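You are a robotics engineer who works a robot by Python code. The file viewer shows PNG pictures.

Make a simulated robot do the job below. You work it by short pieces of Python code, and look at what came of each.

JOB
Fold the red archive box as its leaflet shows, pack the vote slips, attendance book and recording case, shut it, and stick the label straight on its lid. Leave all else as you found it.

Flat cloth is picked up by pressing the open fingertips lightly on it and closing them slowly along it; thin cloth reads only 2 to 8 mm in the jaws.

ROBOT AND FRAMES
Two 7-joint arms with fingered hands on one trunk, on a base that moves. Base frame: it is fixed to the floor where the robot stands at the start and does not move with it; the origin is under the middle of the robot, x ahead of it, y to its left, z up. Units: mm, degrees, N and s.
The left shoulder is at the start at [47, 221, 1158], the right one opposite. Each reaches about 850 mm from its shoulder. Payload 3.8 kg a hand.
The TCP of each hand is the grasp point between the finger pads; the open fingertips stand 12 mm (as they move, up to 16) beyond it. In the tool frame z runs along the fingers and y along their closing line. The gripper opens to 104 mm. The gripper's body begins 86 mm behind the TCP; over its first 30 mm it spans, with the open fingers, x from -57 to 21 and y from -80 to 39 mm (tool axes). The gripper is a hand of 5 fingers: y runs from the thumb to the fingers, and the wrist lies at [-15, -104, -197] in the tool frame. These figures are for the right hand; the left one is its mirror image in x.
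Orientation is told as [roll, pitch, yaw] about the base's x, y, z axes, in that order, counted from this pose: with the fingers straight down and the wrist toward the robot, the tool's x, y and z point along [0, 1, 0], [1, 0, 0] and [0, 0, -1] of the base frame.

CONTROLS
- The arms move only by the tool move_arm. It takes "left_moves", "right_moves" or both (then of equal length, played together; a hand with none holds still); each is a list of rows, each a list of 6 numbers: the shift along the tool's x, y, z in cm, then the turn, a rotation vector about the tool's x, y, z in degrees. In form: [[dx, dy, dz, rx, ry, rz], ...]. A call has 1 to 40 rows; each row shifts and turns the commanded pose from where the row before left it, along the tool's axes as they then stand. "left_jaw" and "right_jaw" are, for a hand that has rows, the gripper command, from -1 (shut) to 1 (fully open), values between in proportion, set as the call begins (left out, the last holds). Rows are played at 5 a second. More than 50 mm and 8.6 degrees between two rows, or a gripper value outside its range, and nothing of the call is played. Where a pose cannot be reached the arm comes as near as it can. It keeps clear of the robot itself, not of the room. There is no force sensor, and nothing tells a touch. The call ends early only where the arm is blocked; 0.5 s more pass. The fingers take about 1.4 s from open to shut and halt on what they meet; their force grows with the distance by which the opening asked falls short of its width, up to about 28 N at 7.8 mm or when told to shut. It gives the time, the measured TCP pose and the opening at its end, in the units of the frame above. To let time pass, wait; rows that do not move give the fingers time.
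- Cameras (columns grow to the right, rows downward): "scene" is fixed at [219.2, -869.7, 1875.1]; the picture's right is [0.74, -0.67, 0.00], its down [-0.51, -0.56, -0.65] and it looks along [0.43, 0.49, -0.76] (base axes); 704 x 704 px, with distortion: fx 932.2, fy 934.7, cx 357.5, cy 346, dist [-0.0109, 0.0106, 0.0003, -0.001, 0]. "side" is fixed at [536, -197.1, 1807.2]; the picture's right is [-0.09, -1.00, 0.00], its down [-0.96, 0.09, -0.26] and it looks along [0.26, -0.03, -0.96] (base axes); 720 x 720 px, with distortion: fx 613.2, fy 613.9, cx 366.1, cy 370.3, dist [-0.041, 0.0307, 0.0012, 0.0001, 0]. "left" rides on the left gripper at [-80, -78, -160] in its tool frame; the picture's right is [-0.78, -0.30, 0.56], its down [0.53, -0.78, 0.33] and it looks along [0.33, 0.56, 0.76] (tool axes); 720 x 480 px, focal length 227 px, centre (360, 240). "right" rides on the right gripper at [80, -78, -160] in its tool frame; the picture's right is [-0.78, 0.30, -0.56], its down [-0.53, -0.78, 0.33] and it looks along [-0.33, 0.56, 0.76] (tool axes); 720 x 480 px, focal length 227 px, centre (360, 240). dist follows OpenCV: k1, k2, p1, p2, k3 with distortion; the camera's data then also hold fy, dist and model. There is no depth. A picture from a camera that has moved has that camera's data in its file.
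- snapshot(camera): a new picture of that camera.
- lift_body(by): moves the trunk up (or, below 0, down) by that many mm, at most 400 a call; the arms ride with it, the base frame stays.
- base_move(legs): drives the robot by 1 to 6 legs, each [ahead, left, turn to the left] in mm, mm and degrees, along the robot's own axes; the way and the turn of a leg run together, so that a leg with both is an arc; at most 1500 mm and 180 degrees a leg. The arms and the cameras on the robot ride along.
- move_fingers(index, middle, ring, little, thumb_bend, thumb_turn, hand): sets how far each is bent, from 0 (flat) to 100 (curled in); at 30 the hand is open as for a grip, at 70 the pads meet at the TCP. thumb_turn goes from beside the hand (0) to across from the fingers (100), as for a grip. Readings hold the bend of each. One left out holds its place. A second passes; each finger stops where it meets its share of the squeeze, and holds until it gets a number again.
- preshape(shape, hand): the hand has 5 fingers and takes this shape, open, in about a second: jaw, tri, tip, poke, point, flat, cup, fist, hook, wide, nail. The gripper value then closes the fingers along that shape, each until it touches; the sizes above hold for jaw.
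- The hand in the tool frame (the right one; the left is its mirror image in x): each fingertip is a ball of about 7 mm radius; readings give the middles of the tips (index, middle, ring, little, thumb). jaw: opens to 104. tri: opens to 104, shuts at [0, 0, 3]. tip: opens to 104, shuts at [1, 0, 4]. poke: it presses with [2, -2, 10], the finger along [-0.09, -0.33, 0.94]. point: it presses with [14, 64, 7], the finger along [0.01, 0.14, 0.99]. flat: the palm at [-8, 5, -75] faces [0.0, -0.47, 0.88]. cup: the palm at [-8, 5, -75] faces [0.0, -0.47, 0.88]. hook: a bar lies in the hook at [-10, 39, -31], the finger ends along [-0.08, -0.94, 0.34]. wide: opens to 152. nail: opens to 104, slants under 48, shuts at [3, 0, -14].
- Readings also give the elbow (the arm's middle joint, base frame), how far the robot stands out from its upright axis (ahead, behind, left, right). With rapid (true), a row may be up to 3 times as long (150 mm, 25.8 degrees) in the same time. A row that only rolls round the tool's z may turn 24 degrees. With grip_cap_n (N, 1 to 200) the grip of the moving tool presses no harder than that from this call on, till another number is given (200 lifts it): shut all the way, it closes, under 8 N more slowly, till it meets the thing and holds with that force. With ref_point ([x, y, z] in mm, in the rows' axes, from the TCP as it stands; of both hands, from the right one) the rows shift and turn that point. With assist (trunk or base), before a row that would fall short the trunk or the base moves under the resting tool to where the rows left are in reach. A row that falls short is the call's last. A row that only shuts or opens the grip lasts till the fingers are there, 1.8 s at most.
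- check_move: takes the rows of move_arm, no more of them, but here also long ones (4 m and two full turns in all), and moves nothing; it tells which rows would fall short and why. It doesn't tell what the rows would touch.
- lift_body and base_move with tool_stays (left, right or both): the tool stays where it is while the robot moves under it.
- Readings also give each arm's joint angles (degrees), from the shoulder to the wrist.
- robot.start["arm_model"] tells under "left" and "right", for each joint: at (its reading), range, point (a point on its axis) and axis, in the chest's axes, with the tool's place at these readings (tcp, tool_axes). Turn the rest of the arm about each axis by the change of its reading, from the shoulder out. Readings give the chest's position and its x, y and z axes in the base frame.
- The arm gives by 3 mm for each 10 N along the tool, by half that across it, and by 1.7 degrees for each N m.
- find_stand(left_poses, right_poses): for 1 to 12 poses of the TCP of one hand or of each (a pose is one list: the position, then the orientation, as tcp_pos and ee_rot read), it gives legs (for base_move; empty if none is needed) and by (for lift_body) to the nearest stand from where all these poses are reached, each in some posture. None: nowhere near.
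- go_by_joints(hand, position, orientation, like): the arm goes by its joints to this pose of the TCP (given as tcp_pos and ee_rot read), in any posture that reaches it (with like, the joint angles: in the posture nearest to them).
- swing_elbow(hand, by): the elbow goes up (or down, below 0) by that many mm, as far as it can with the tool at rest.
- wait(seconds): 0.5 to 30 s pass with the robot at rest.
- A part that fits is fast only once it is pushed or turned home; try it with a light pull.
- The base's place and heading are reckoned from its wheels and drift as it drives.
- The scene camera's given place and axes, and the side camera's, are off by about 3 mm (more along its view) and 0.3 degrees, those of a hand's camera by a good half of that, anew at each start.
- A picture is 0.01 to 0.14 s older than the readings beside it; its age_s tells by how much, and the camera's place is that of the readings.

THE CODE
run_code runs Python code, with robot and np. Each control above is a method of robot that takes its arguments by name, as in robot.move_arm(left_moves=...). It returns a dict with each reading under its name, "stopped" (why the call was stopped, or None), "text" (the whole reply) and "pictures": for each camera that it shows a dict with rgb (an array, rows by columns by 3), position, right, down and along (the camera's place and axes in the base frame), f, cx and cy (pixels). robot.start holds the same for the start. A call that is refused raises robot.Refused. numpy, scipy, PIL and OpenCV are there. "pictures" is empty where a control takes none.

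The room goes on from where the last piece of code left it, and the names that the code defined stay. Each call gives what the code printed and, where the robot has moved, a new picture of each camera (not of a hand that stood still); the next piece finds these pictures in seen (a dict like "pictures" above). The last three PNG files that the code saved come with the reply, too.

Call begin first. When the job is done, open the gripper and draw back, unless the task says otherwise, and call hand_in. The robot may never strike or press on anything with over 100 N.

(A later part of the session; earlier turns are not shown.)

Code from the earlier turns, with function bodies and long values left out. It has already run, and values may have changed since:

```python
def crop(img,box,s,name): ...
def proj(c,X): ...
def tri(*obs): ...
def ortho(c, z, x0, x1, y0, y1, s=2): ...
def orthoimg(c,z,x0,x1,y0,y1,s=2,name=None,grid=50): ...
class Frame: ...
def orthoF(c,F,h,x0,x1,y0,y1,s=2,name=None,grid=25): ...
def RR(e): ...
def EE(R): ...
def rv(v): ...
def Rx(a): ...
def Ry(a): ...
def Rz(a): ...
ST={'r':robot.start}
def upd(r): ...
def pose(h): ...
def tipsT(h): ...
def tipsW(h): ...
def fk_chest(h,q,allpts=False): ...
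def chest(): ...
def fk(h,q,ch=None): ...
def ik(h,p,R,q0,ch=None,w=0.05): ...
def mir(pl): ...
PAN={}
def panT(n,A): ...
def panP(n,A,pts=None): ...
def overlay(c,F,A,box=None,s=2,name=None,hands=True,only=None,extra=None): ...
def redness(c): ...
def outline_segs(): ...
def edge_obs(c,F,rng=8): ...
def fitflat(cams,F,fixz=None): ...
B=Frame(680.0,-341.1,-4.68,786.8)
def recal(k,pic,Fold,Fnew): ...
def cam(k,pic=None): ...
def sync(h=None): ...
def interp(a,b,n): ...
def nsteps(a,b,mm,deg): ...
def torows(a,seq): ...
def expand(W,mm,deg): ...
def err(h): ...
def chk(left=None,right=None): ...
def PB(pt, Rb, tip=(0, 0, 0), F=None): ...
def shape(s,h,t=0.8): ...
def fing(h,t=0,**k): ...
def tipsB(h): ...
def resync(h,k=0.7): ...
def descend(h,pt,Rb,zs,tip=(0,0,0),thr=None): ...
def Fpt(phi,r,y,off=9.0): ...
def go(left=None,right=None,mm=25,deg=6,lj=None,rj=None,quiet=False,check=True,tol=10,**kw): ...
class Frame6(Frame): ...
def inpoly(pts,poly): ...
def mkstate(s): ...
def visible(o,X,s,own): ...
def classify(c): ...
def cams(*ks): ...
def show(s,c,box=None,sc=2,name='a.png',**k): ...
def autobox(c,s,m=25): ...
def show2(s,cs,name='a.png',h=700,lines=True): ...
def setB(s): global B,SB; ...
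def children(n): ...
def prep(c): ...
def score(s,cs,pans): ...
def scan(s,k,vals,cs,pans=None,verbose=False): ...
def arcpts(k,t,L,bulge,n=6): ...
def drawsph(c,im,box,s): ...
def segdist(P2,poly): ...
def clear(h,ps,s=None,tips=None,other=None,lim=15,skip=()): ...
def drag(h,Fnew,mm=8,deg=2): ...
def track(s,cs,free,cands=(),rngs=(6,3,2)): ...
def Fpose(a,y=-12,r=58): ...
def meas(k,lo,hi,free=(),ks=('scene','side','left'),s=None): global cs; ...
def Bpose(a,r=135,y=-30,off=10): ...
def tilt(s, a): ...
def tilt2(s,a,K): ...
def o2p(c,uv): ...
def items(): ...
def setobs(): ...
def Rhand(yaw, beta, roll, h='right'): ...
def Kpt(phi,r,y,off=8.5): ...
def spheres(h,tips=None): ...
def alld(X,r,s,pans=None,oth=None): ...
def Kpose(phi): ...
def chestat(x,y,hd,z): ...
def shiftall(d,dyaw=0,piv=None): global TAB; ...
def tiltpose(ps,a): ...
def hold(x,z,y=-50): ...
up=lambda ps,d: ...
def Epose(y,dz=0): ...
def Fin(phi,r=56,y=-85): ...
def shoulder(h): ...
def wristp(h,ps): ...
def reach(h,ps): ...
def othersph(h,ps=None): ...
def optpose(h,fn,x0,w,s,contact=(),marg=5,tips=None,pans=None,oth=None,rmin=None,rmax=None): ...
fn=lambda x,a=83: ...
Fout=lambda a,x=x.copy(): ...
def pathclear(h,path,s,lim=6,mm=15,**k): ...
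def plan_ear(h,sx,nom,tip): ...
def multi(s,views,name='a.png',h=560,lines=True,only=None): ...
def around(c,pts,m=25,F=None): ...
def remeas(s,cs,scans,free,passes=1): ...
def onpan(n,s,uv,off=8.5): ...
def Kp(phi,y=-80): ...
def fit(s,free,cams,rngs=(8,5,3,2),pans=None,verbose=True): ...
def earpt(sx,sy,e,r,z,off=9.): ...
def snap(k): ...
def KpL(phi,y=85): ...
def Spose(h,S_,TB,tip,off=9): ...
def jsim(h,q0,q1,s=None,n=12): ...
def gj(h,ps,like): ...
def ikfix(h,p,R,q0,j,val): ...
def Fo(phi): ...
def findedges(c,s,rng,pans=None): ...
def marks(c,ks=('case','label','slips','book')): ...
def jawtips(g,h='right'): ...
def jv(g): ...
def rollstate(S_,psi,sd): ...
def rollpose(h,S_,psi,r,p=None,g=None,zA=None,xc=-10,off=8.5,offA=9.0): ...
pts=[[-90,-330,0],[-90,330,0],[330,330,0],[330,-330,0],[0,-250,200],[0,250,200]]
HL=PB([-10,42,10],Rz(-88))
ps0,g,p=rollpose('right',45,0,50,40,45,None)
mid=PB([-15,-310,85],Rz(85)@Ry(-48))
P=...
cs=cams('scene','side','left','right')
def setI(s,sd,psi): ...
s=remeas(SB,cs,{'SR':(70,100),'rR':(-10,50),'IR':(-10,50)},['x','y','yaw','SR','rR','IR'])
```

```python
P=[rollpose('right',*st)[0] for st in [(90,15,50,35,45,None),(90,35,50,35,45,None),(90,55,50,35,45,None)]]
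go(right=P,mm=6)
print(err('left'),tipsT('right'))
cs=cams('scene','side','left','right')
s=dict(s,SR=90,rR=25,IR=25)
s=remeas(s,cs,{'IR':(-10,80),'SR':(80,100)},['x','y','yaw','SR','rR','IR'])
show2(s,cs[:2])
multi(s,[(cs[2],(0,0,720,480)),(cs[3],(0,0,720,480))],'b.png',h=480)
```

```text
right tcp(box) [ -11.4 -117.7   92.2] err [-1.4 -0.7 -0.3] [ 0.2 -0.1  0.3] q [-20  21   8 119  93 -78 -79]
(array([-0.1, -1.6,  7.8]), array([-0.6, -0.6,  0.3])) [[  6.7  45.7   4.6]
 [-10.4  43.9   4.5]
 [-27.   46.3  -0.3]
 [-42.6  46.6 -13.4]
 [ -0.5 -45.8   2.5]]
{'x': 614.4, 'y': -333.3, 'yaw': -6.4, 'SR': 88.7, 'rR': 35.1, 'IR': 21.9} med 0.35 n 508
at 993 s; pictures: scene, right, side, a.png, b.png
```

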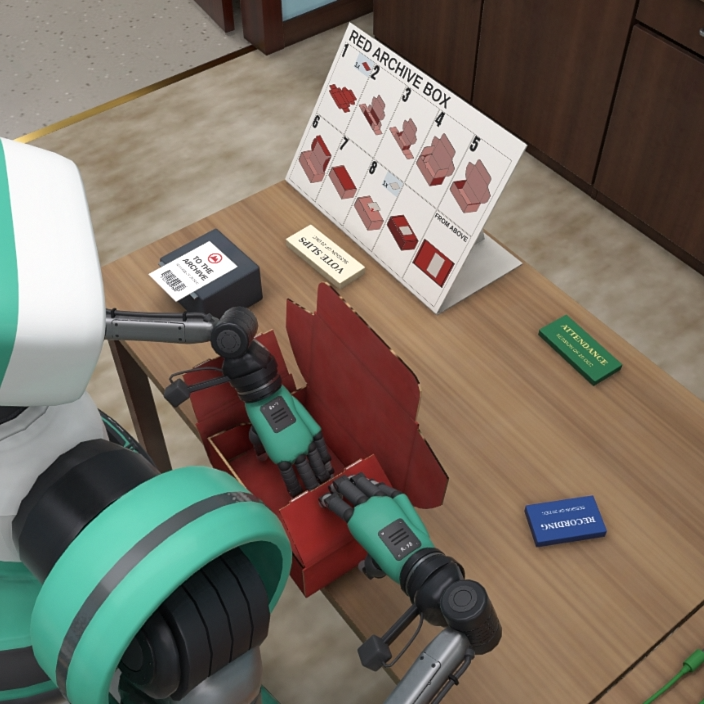

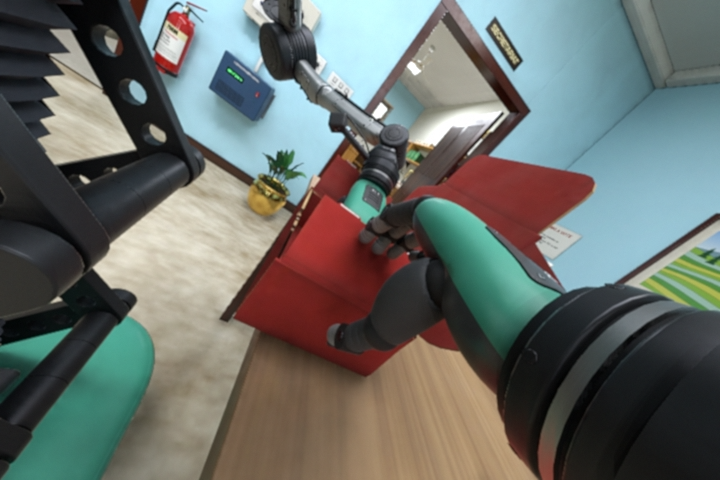

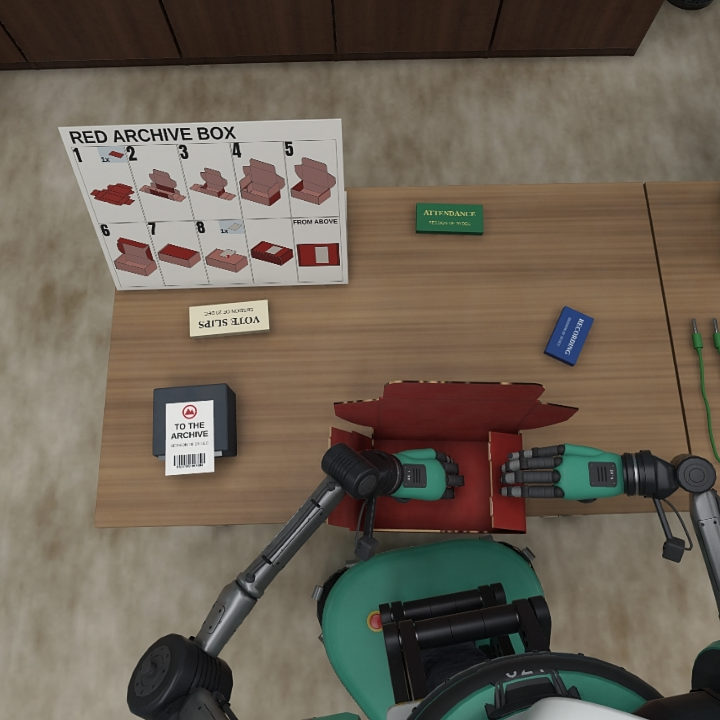

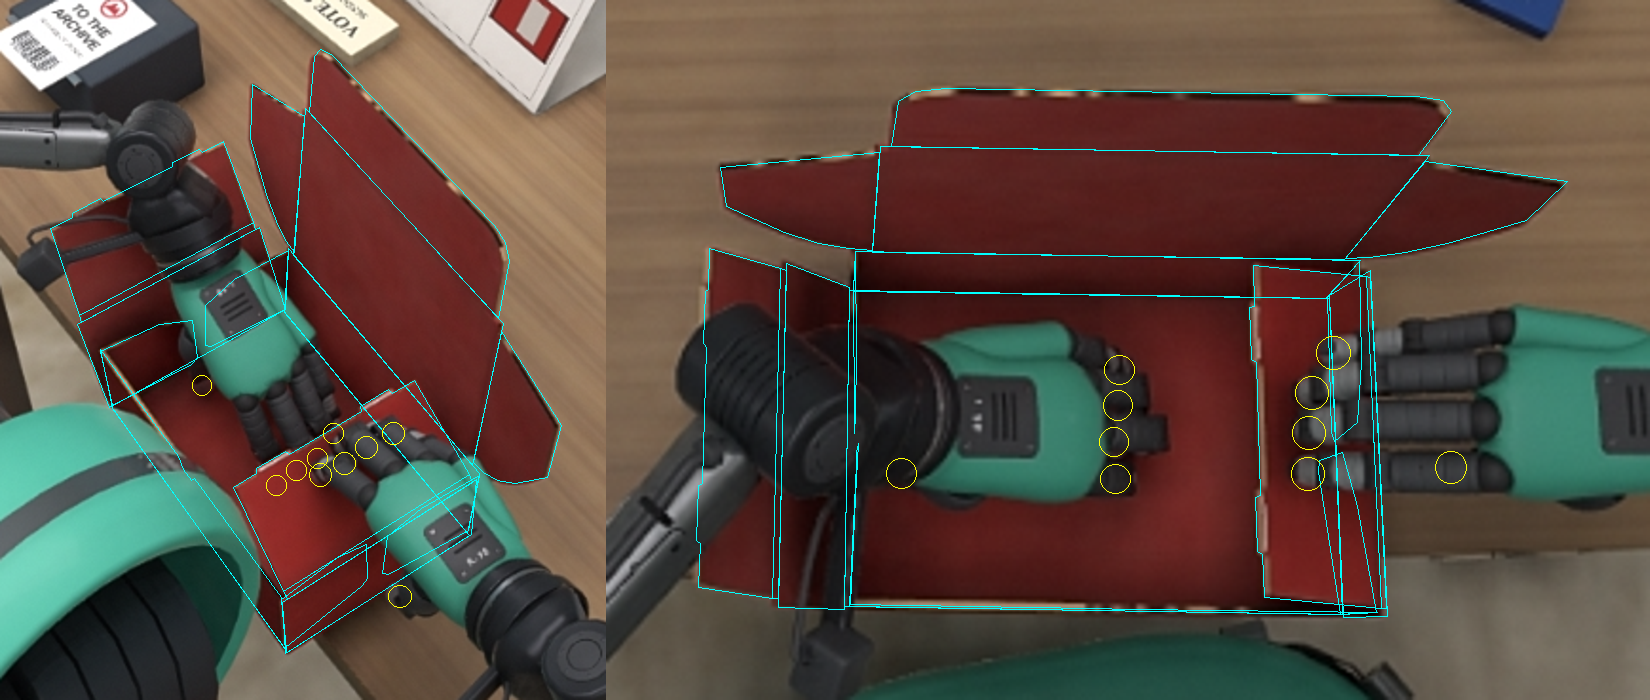

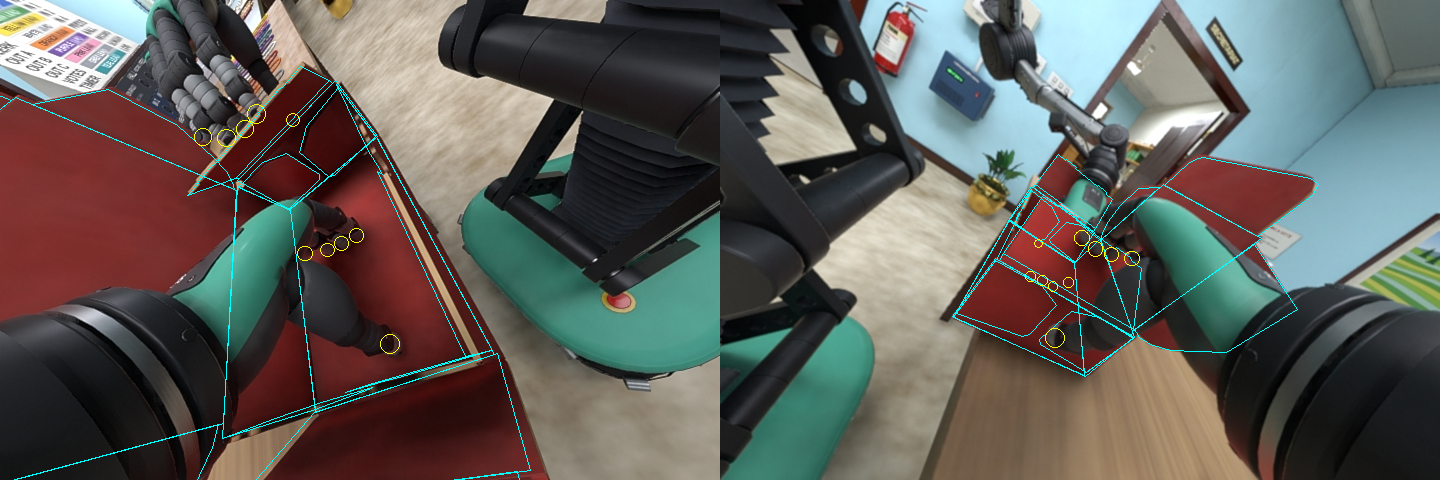

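```python
def rollsteps(h,steps):
    for st in steps:
        ps,g,p=rollpose(h,*st)
        go(**{h:ps},mm=7,deg=4,quiet=True,**{('rj' if h=='right' else 'lj'):jv(g)})
        print(st[1],'g',round(g,1),'p',round(p,1),'err',err(h)[0],'tips',np.round(tipsB(h)[[0,1,4]],1).tolist())
rollsteps('right',[(90,75,50,35,45,None),(90,90,50,None,None,44),(90,105,50,None,None,42)])
cs=cams('scene','side','left','right')
s=dict(s,SR=90,rR=52,IR=52)
s=remeas(s,cs,{'IR':(20,100),'SR':(80,100)},['x','y','yaw','SR','rR','IR'])
show2(s,cs[:2])
multi(s,[(cs[2],(0,0,720,480)),(cs[3],(0,0,720,480))],'b.png',h=480)
```

```text
75 g 45 p 35 err [-0.2 -1.6 -0.9] tips [[-15.5, -68.2, 99.7], [0.6, -67.1, 99.7], [-9.5, -143.7, 48.2]]
90 g 38.3 p 34.4 err [-1.3 -1.5 -0.7] tips [[-17.5, -65.2, 86.0], [0.1, -64.5, 87.5], [-10.6, -125.6, 45.1]]
105 g 35.8 p 26.1 err [-1.7 -2.2  0.9] tips [[-17.7, -68.1, 71.9], [-0.6, -67.0, 72.4], [-11.6, -123.2, 46.3]]
{'x': 614.5, 'y': -331.8, 'yaw': -6.5, 'SR': 89.7, 'rR': 70.0, 'IR': 31.5} med 0.37 n 531
at 996 s; pictures: scene, right, side, a.png, b.png
```

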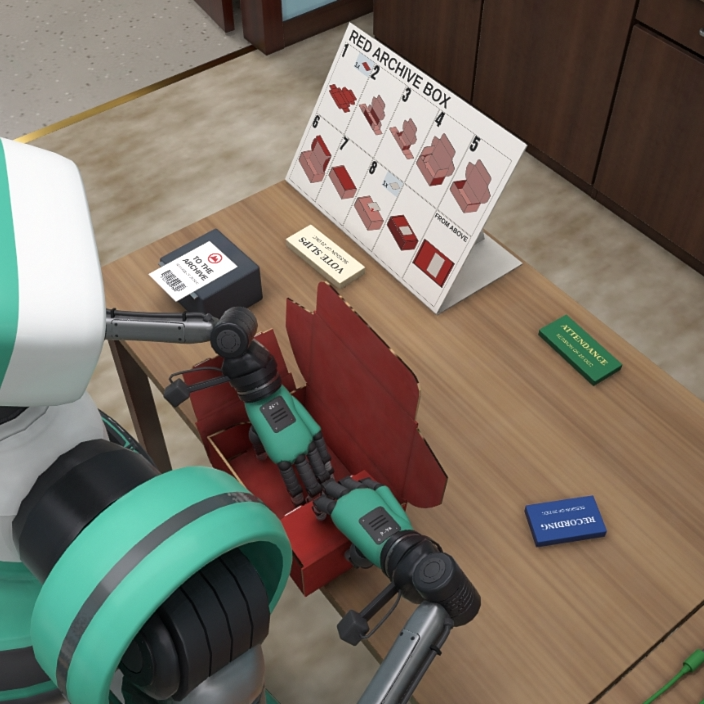

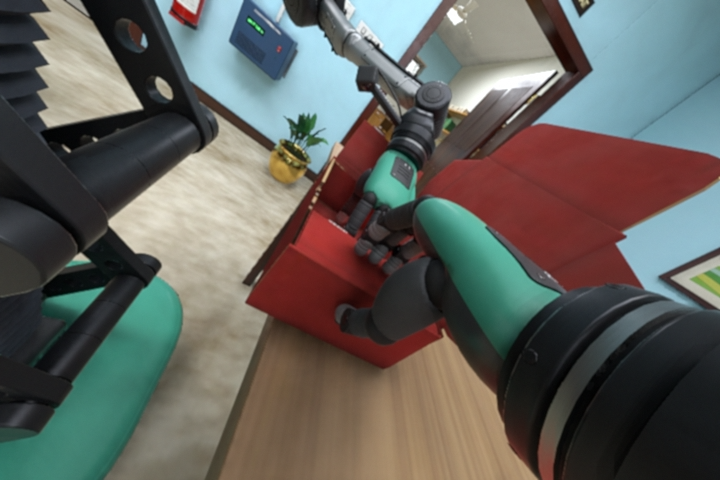

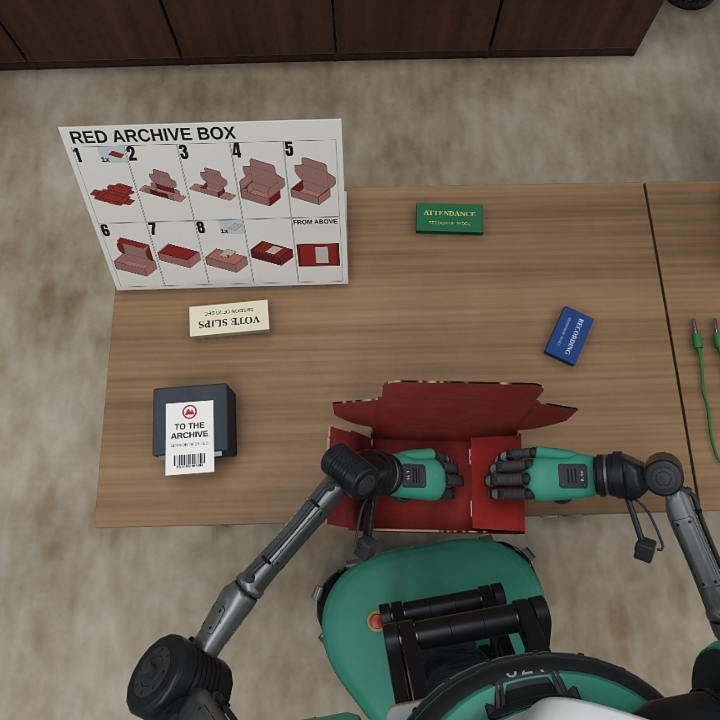

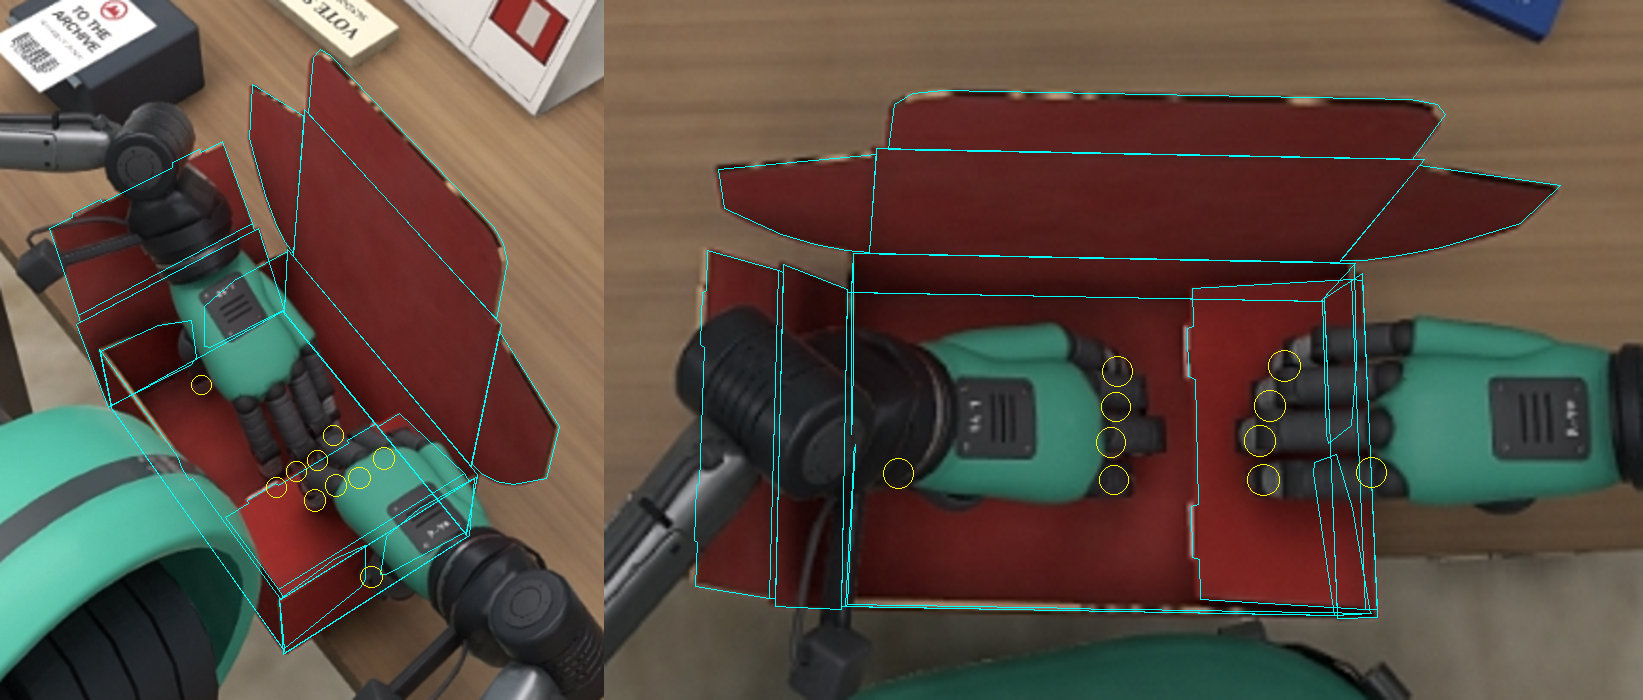

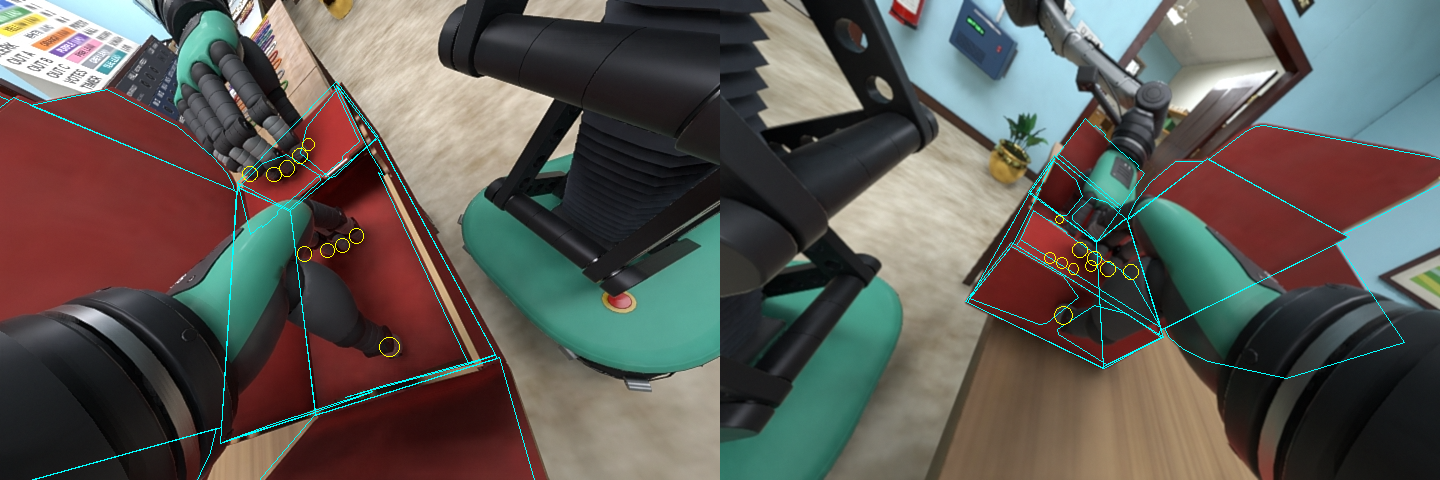

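```python
setB(s)
rollsteps('right',[(90,120,49,None,None,41),(90,135,47,None,None,40),(90,150,45,None,None,39)])
cs=cams('scene','side','left','right')
s=dict(s,SR=90,rR=80,IR=65)
s=remeas(s,cs,{'IR':(20,100),'SR':(80,100)},['x','y','yaw','SR','rR','IR'])
show2(s,cs[:2])
multi(s,[(cs[2],(0,0,720,480)),(cs[3],(0,0,720,480))],'b.png',h=480)
```

```text
120 g 31.9 p 17.6 err [-1.4 -1.5 -0.5] tips [[-17.7, -64.7, 59.4], [-1.3, -62.7, 60.1], [-9.9, -127.7, 41.8]]
135 g 27.3 p 10.1 err [-2.1  0.4  0.6] tips [[-18.5, -70.0, 50.5], [-0.9, -68.4, 50.3], [-12.0, -124.3, 40.8]]
150 g 22.4 p 3.0 err [-0.2  0.6  0.8] tips [[-16.0, -76.7, 41.3], [0.8, -75.8, 42.8], [-10.1, -125.2, 41.3]]
{'x': 613.6, 'y': -330.9, 'yaw': -6.9, 'SR': 90.2, 'rR': 94.2, 'IR': 46.5} med 0.62 n 473
at 1000 s; pictures: scene, right, side, a.png, b.png
```

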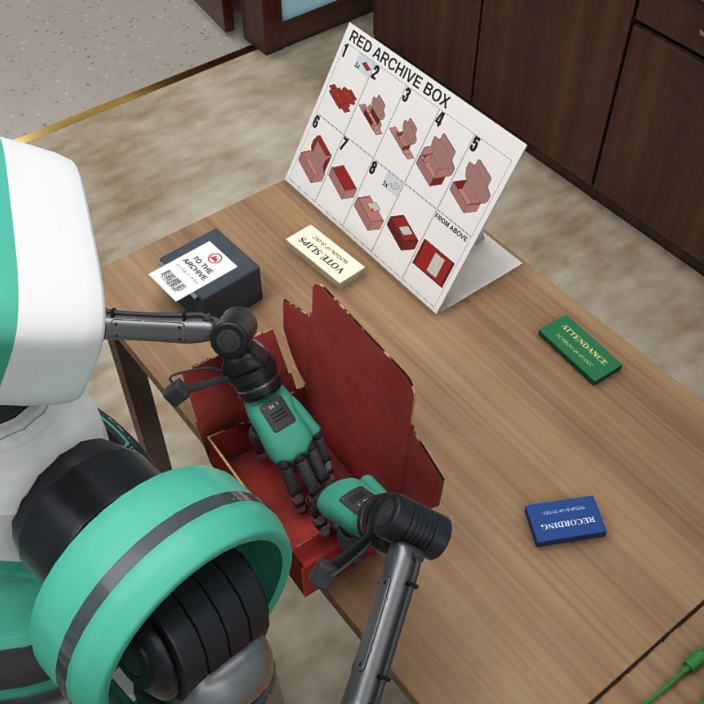

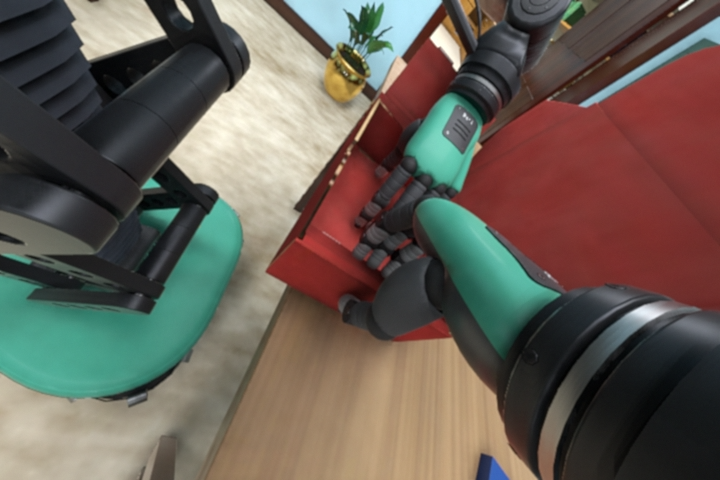

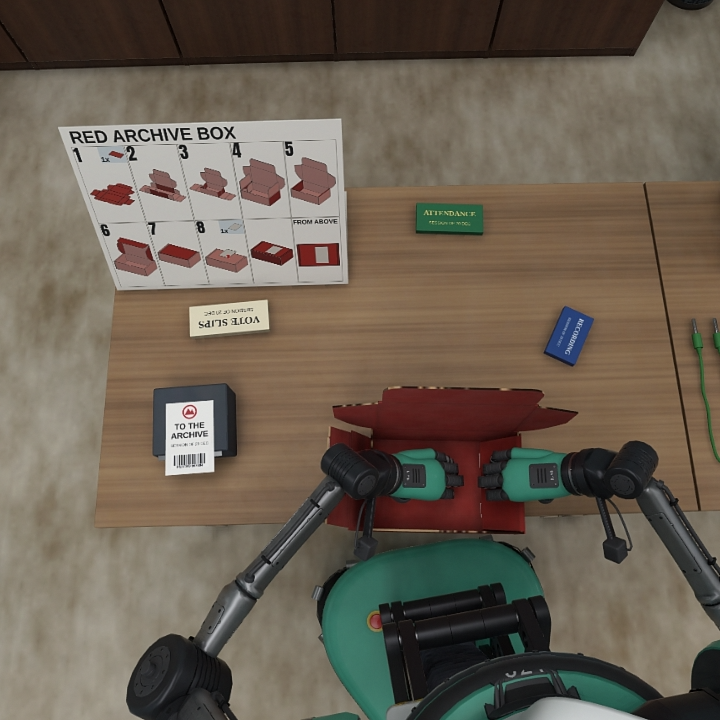

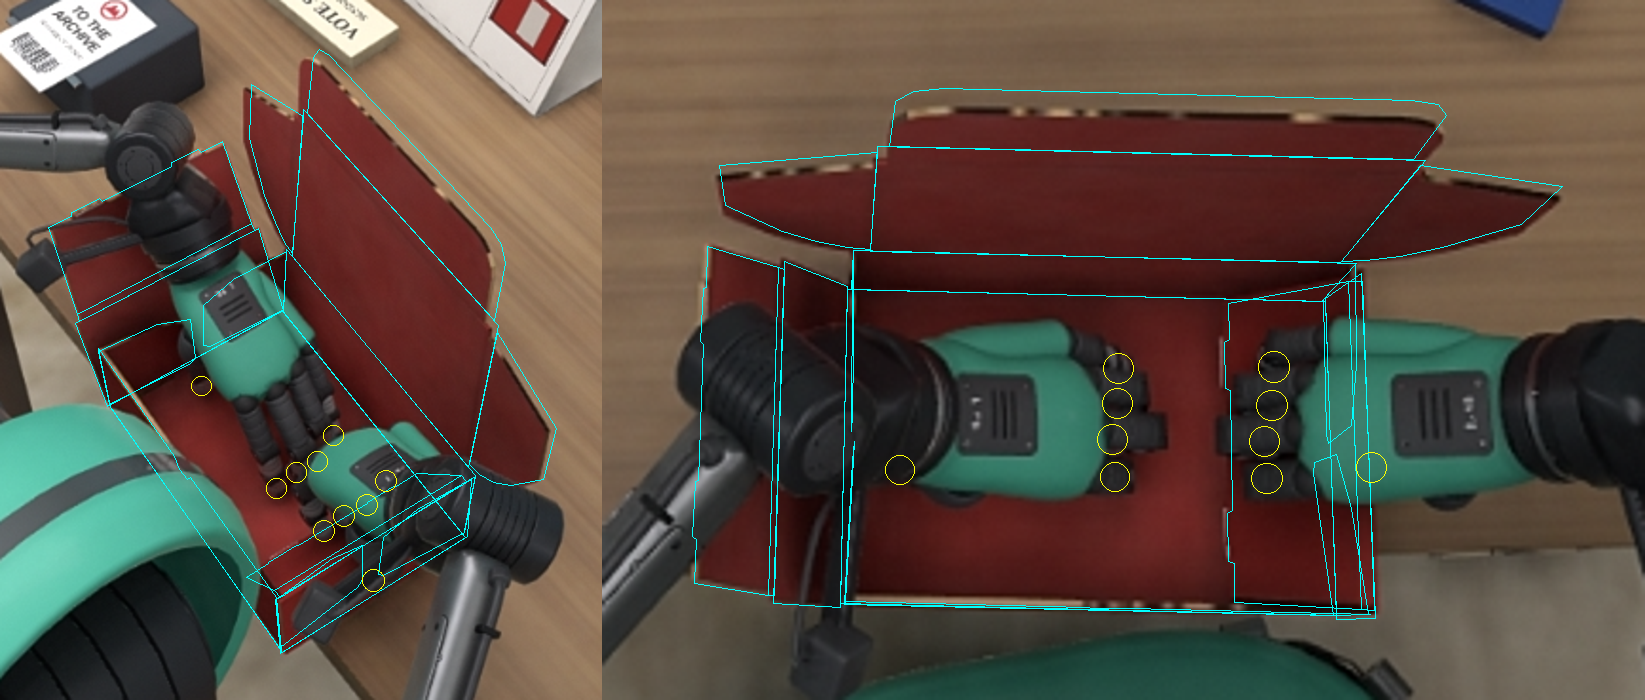

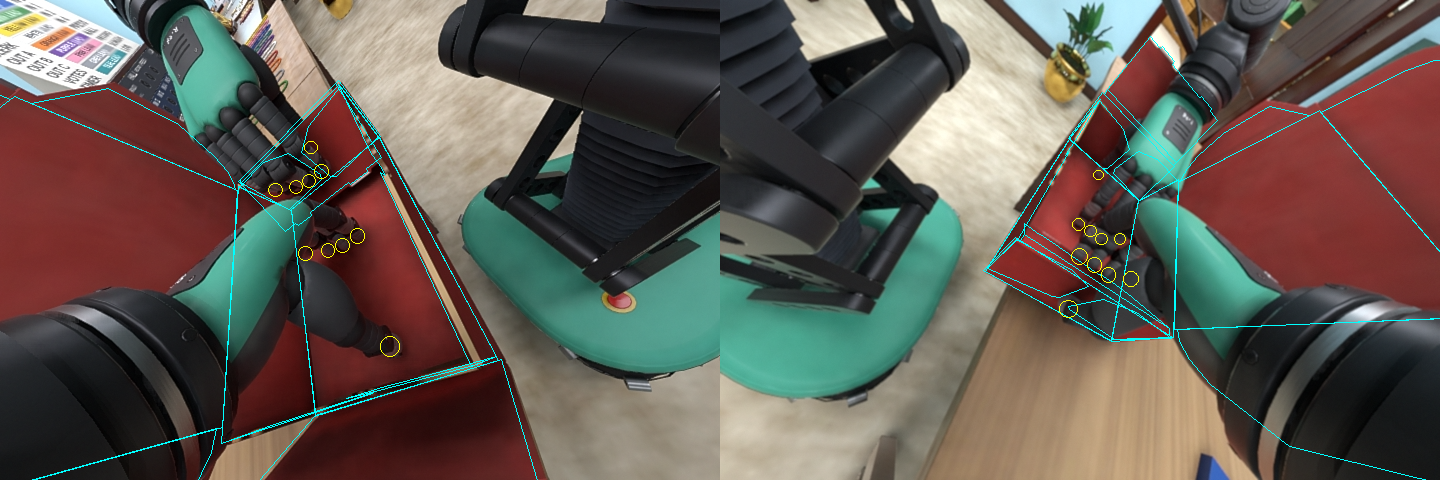

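```python
s=remeas(s,cs,{'K':(80,95)},['x','y','yaw','K','lid','F','SR','rR','IR']); setB(s)
rollsteps('right',[(90,162,44,None,None,38),(90,172,43,None,None,37),(90,180,42,None,None,36)])
upd(robot.wait(seconds=0.8)); print(np.round(tipsB('right'),1), ST['r']['right_opening'] if 'right_opening' in ST['r'] else [k for k in ST['r']])
cs=cams('scene','side','left','right')
s=dict(s,SR=90,rR=90,IR=80)
s=remeas(s,cs,{'IR':(50,100),'SR':(80,100)},['x','y','yaw','K','SR','IR'])
show2(s,cs[:2])
multi(s,[(cs[2],(0,0,720,480)),(cs[3],(0,0,720,480))],'b.png',h=480)
```

```text
{'x': 614.4, 'y': -331.0, 'yaw': -6.6, 'K': 86.0, 'lid': -0.5, 'F': 88.0, 'SR': 90.3, 'rR': 95.3, 'IR': 45.6} med 0.42 n 526
162 g 18.3 p -2.8 err [-0.5 -1.3 -1.2] tips [[-16.3, -87.8, 35.1], [0.9, -86.8, 35.5], [-11.0, -124.7, 37.8]]
172 g 14.8 p -6.8 err [-1.3 -0.3  1.9] tips [[-17.3, -94.8, 35.9], [-0.3, -94.2, 36.2], [-12.2, -124.9, 40.6]]
180 g 11.9 p -8.5 err [-0.9  2.   2.8] tips [[-16.8, -95.5, 35.3], [0.1, -94.1, 36.2], [-11.1, -124.8, 40.7]]
[[ -16.8  -95.6   35.3]
 [   0.2  -94.3   36.2]
 [  16.1  -94.6   39.6]
 [  30.9  -93.6   51.3]
 [ -11.1 -125.    40.7]] ['stopped', 'text', 'time_s', 'left_tcp_pos', 'left_ee_rot', 'left_finger_gap', 'left_shape', 'left_bend', 'left_fingertips', 'left_joint angles', 'left_elbow', 'right_tcp_pos', 'right_ee_rot', 'right_finger_gap', 'right_shape', 'right_bend', 'right_fingertips', 'right_joint angles', 'right_elbow', 'trunk travel left (down, up)', 'robot x, y, heading', 'stands out', 'chest position', 'chest axes', 'pictures']
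{'x': 614.4, 'y': -331.1, 'yaw': -6.6, 'K': 86.0, 'SR': 90.1, 'IR': 72.7} med 0.41 n 469
at 1003 s; pictures: scene, right, side, a.png, b.png
```

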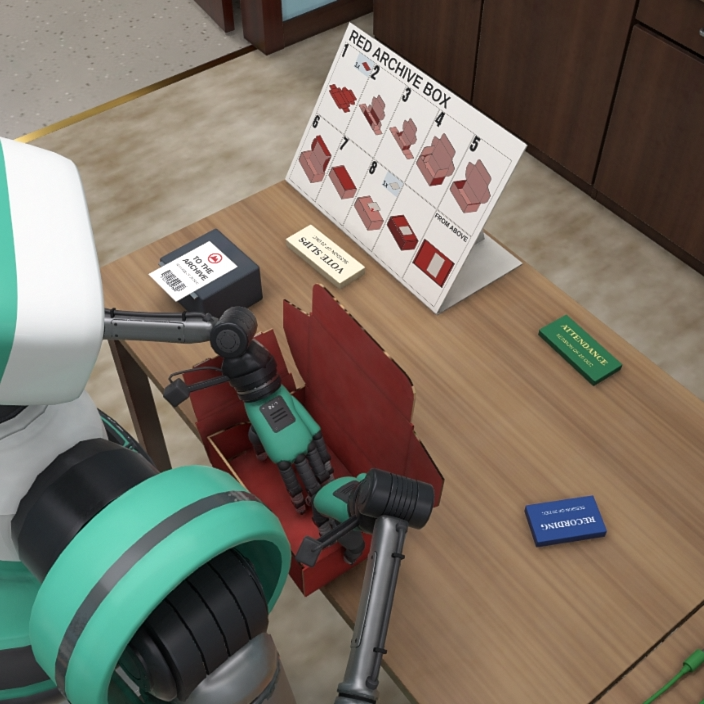

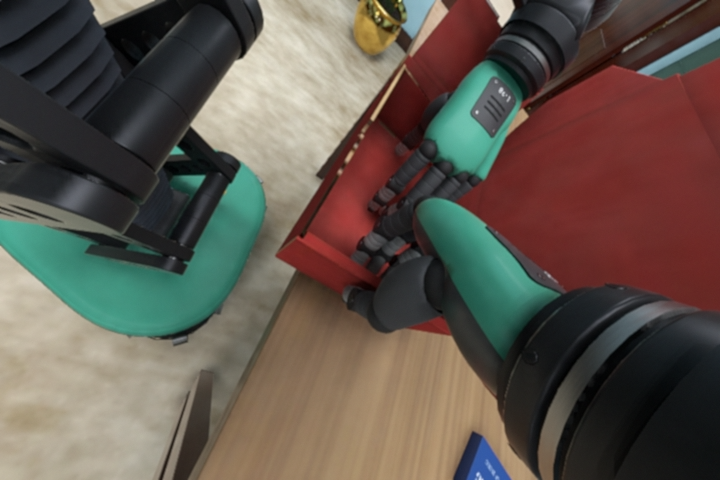

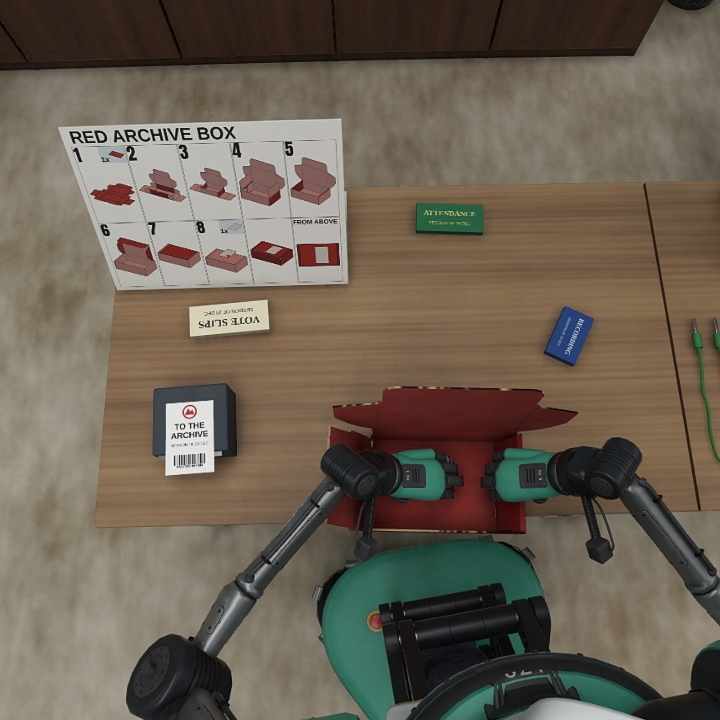

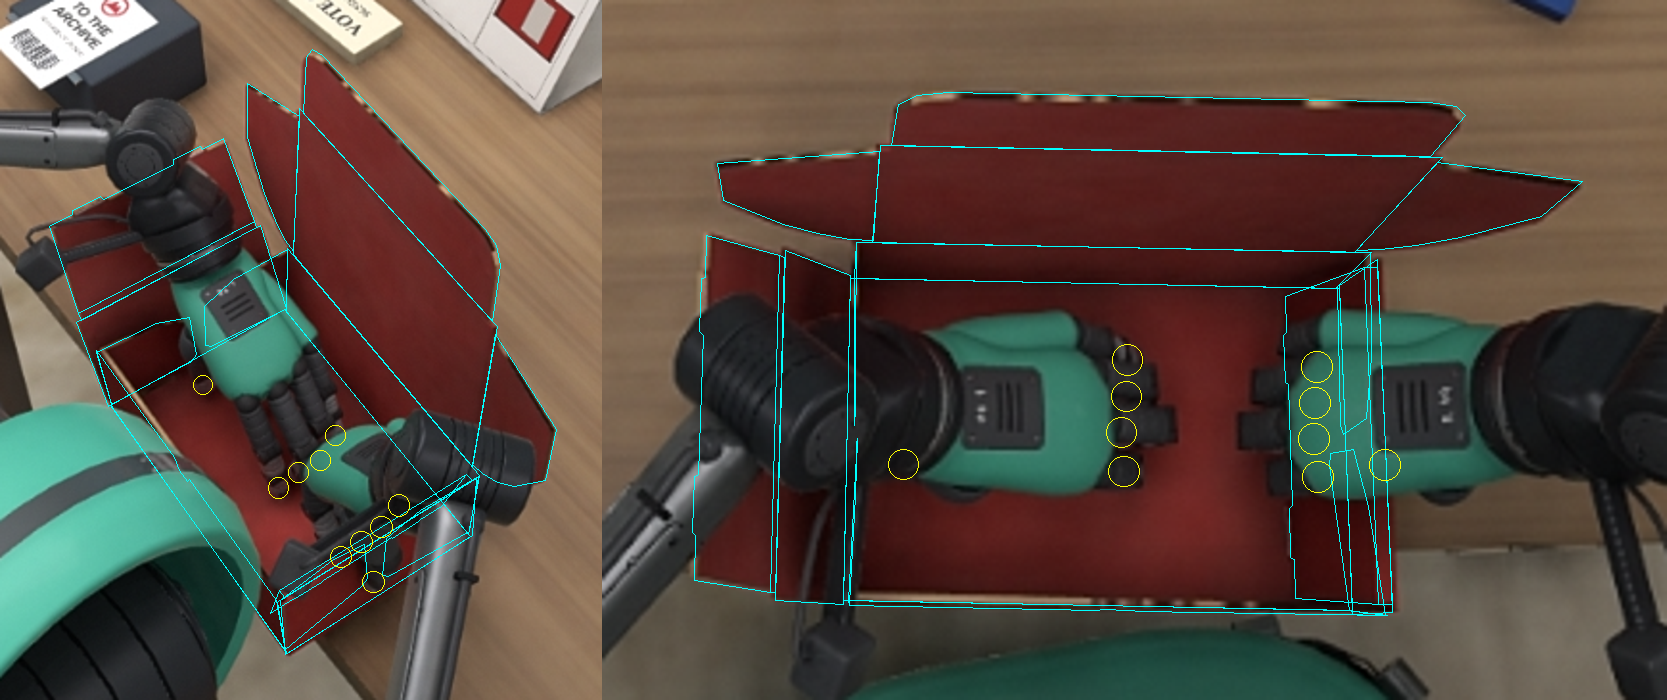

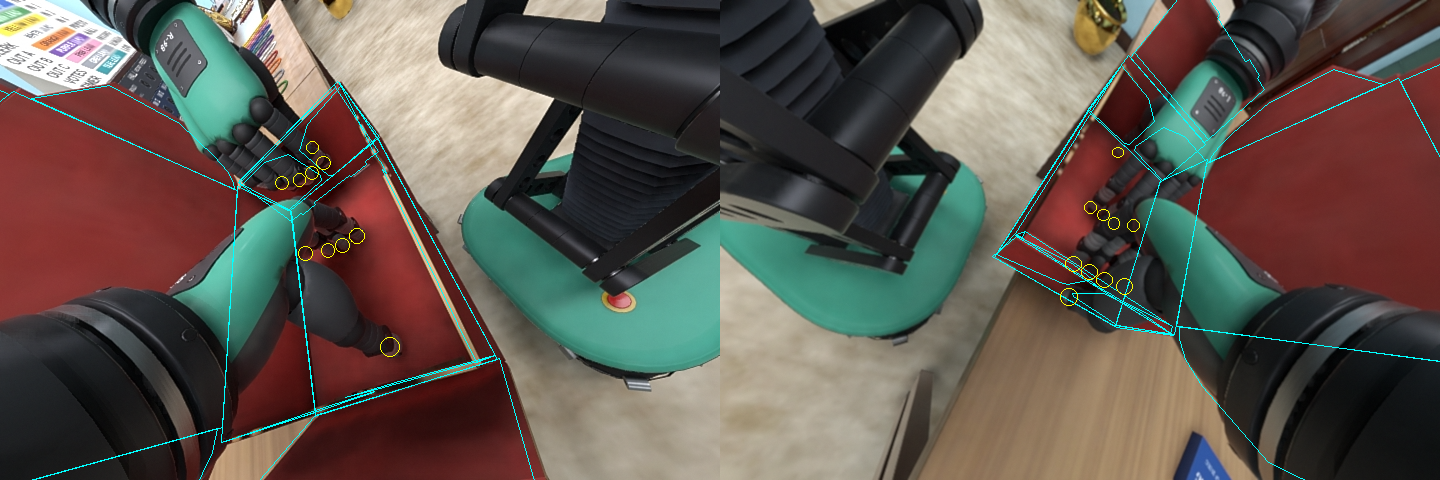

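```python
print(ST['r']['right_finger_gap'])
r=upd(robot.move_arm(right_moves=[[0]*6]*3,right_jaw=-1))
for i in range(3):
    print(ST['r']['right_finger_gap'],err('right'),np.round(tipsB('right')[:,1],1),ST['r']['right_bend']); upd(robot.wait(seconds=0.7))
cs=cams('scene','side','left','right')
s=remeas(s,cs,{'IR':(60,100)},['x','y','yaw','K','SR','IR'])
pts=[[-80,-125,0],[80,-125,0],[-80,-80,80],[80,-80,80]]
multi(s,[around(c,pts,10) for c in cs[1:]],'a.png',h=560,lines=False)
multi(s,[around(c,pts,10) for c in cs[1:]],'b.png',h=560,only=['SR','rR','IR','base'])
```

```text
20.1
20.0 (array([-0.4,  1.8,  2.7]), array([ 0.8, -0.3,  0.2])) [ -95.6  -94.3  -96.   -93.7 -125.5] [63.0, 63.0, 64.0, 65.0, 64.0, 100.0]
20.0 (array([-0.4,  1.8,  2.7]), array([ 0.8, -0.3,  0.1])) [ -95.6  -94.3  -96.   -93.8 -125.5] [63.0, 63.0, 64.0, 65.0, 64.0, 100.0]
20.0 (array([-0.4,  1.8,  2.7]), array([ 0.8, -0.3,  0.1])) [ -95.6  -94.7  -96.   -93.8 -125.5] [63.0, 63.0, 64.0, 65.0, 64.0, 100.0]
{'x': 614.3, 'y': -331.5, 'yaw': -6.6, 'K': 86.0, 'SR': 89.8, 'IR': 73.6} med 0.42 n 461
at 1006 s; pictures: scene, side, a.png, b.png
```

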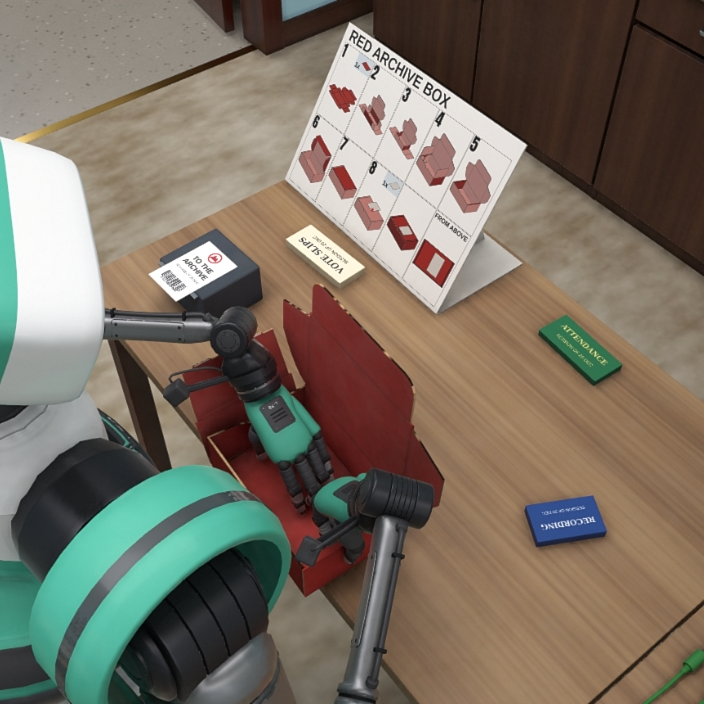

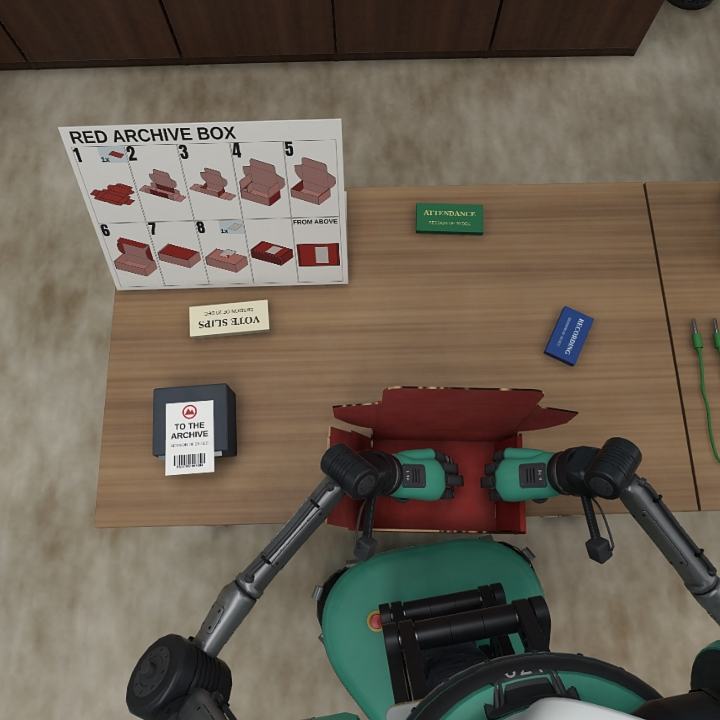

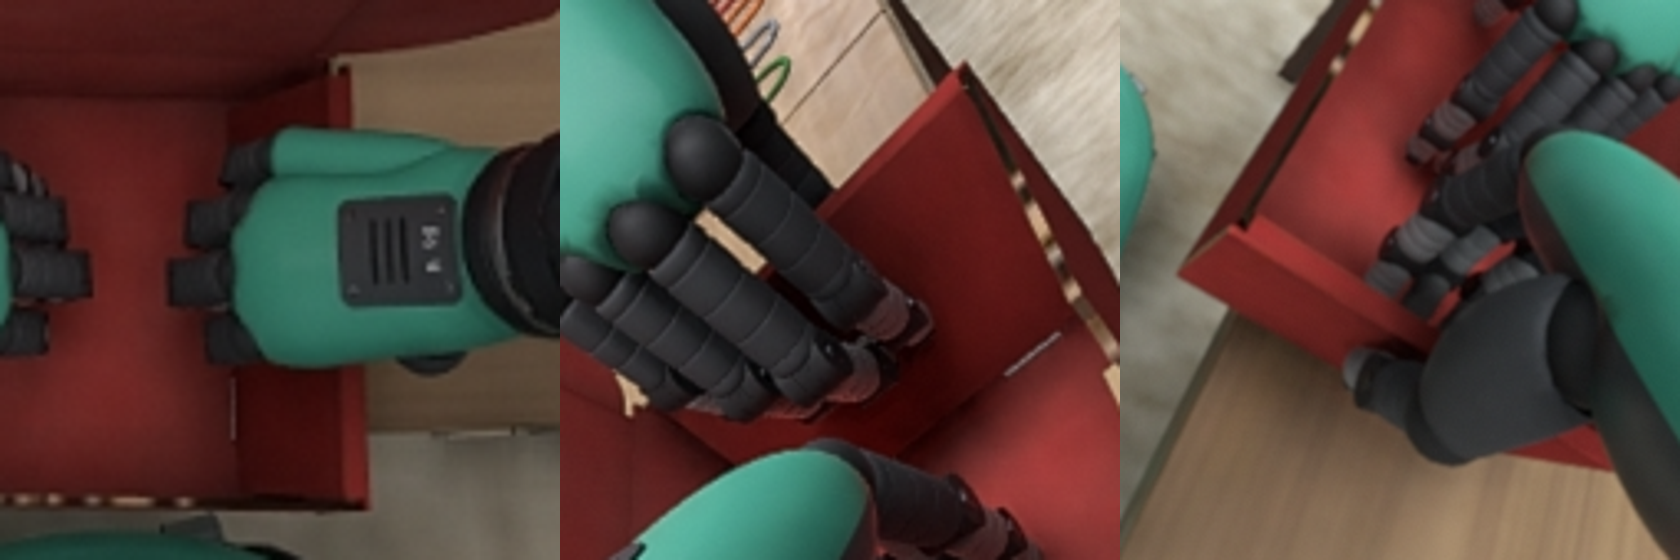

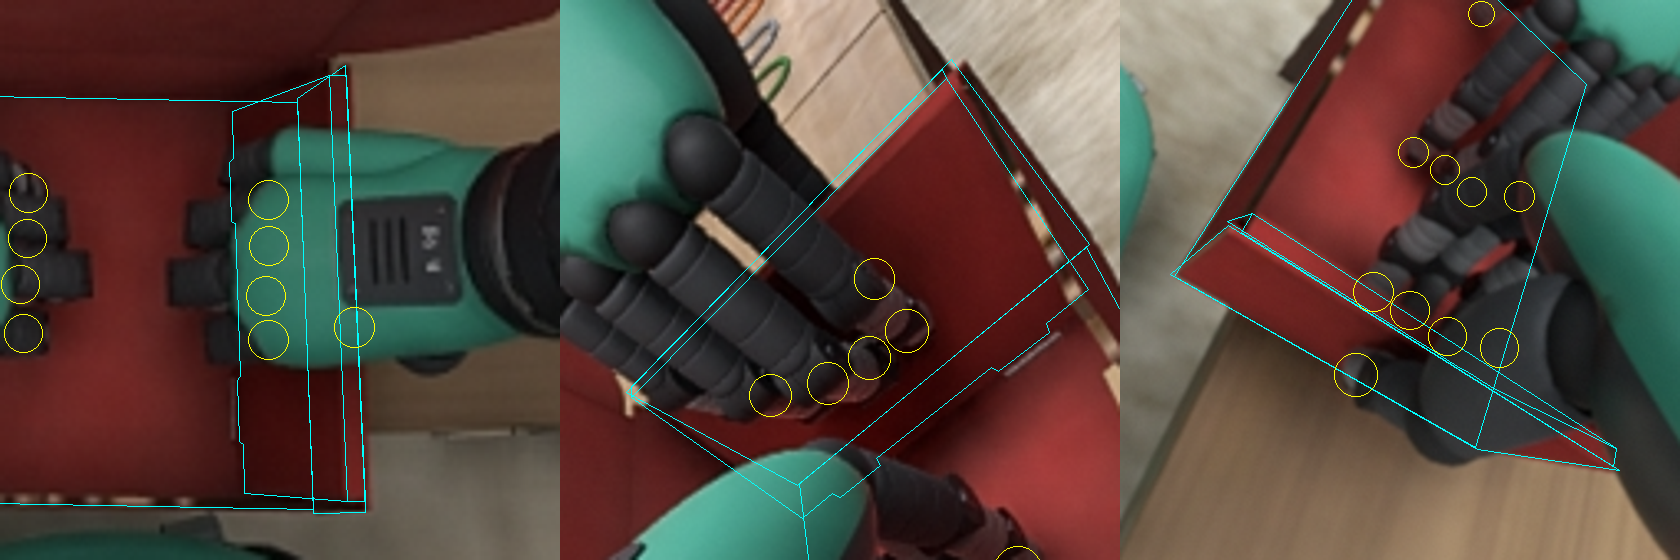

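```python
for n in ['SR','rR','IR','eFR','eKR']: print(n,PAN[n])
c=cs[1]; u=proj(c,B.w([[-40,-92,0],[40,-92,0],[-75,-112,75],[75,-112,75]])); print(u)
crop(c['rgb'],(475,485,535,540),16,'a.png')
c=cs[2]; u=proj(c,B.w([[-40,-92,0],[40,-92,0],[-75,-112,75],[75,-112,75]])); print(u)
crop(c['rgb'],(290,70,410,210),8,'b.png')
c=cs[3]; u=proj(c,B.w([[-40,-92,0],[40,-92,0],[-75,-112,75],[75,-112,75]])); print(u)
crop(c['rgb'],(265,200,365,300),9,'c.png')
```

```text
SR ('base', (0, -117), (-1, 0), [(-76, -117), (76, -117), (76, -191.5), (-76, -191.5)])
rR ('SR', (0, -191.5), (-1, 0), [(-72.5, -191.5), (72.5, -191.5), (72.5, -197.5), (-72.5, -197.5)])
IR ('rR', (0, -197.5), (-1, 0), [(-72.5, -197.5), (72.5, -197.5), (69.5, -269), (52, -269), (51, -272), (29, -272), (28, -269), (-28, -269), (-29, -272), (-51, -272), (-52, -269), (-69.5, -269)])
eFR ('F', (0, -115), (-1, 0), [(-78, -115), (-78, -181), (-83, -186), (-129, -186), (-142, -161), (-145, -115)])
eKR ('K', (0, -115), (-1, 0), [(78, -115), (78, -181), (83, -186), (129, -186), (142, -161), (145, -115)])
[[496.6 511.1]
 [495.  461.9]
 [521.  533. ]
 [516.8 433.9]]
[[359.5 170.1]
 [310.3 208.8]
 [336.5  83.6]
 [237.5 184. ]]
[[318.9 252.2]
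 [379.3 289.8]
 [301.6 228.5]
 [454.2 327.1]]
at 1006 s; pictures: a.png, b.png, c.png
```

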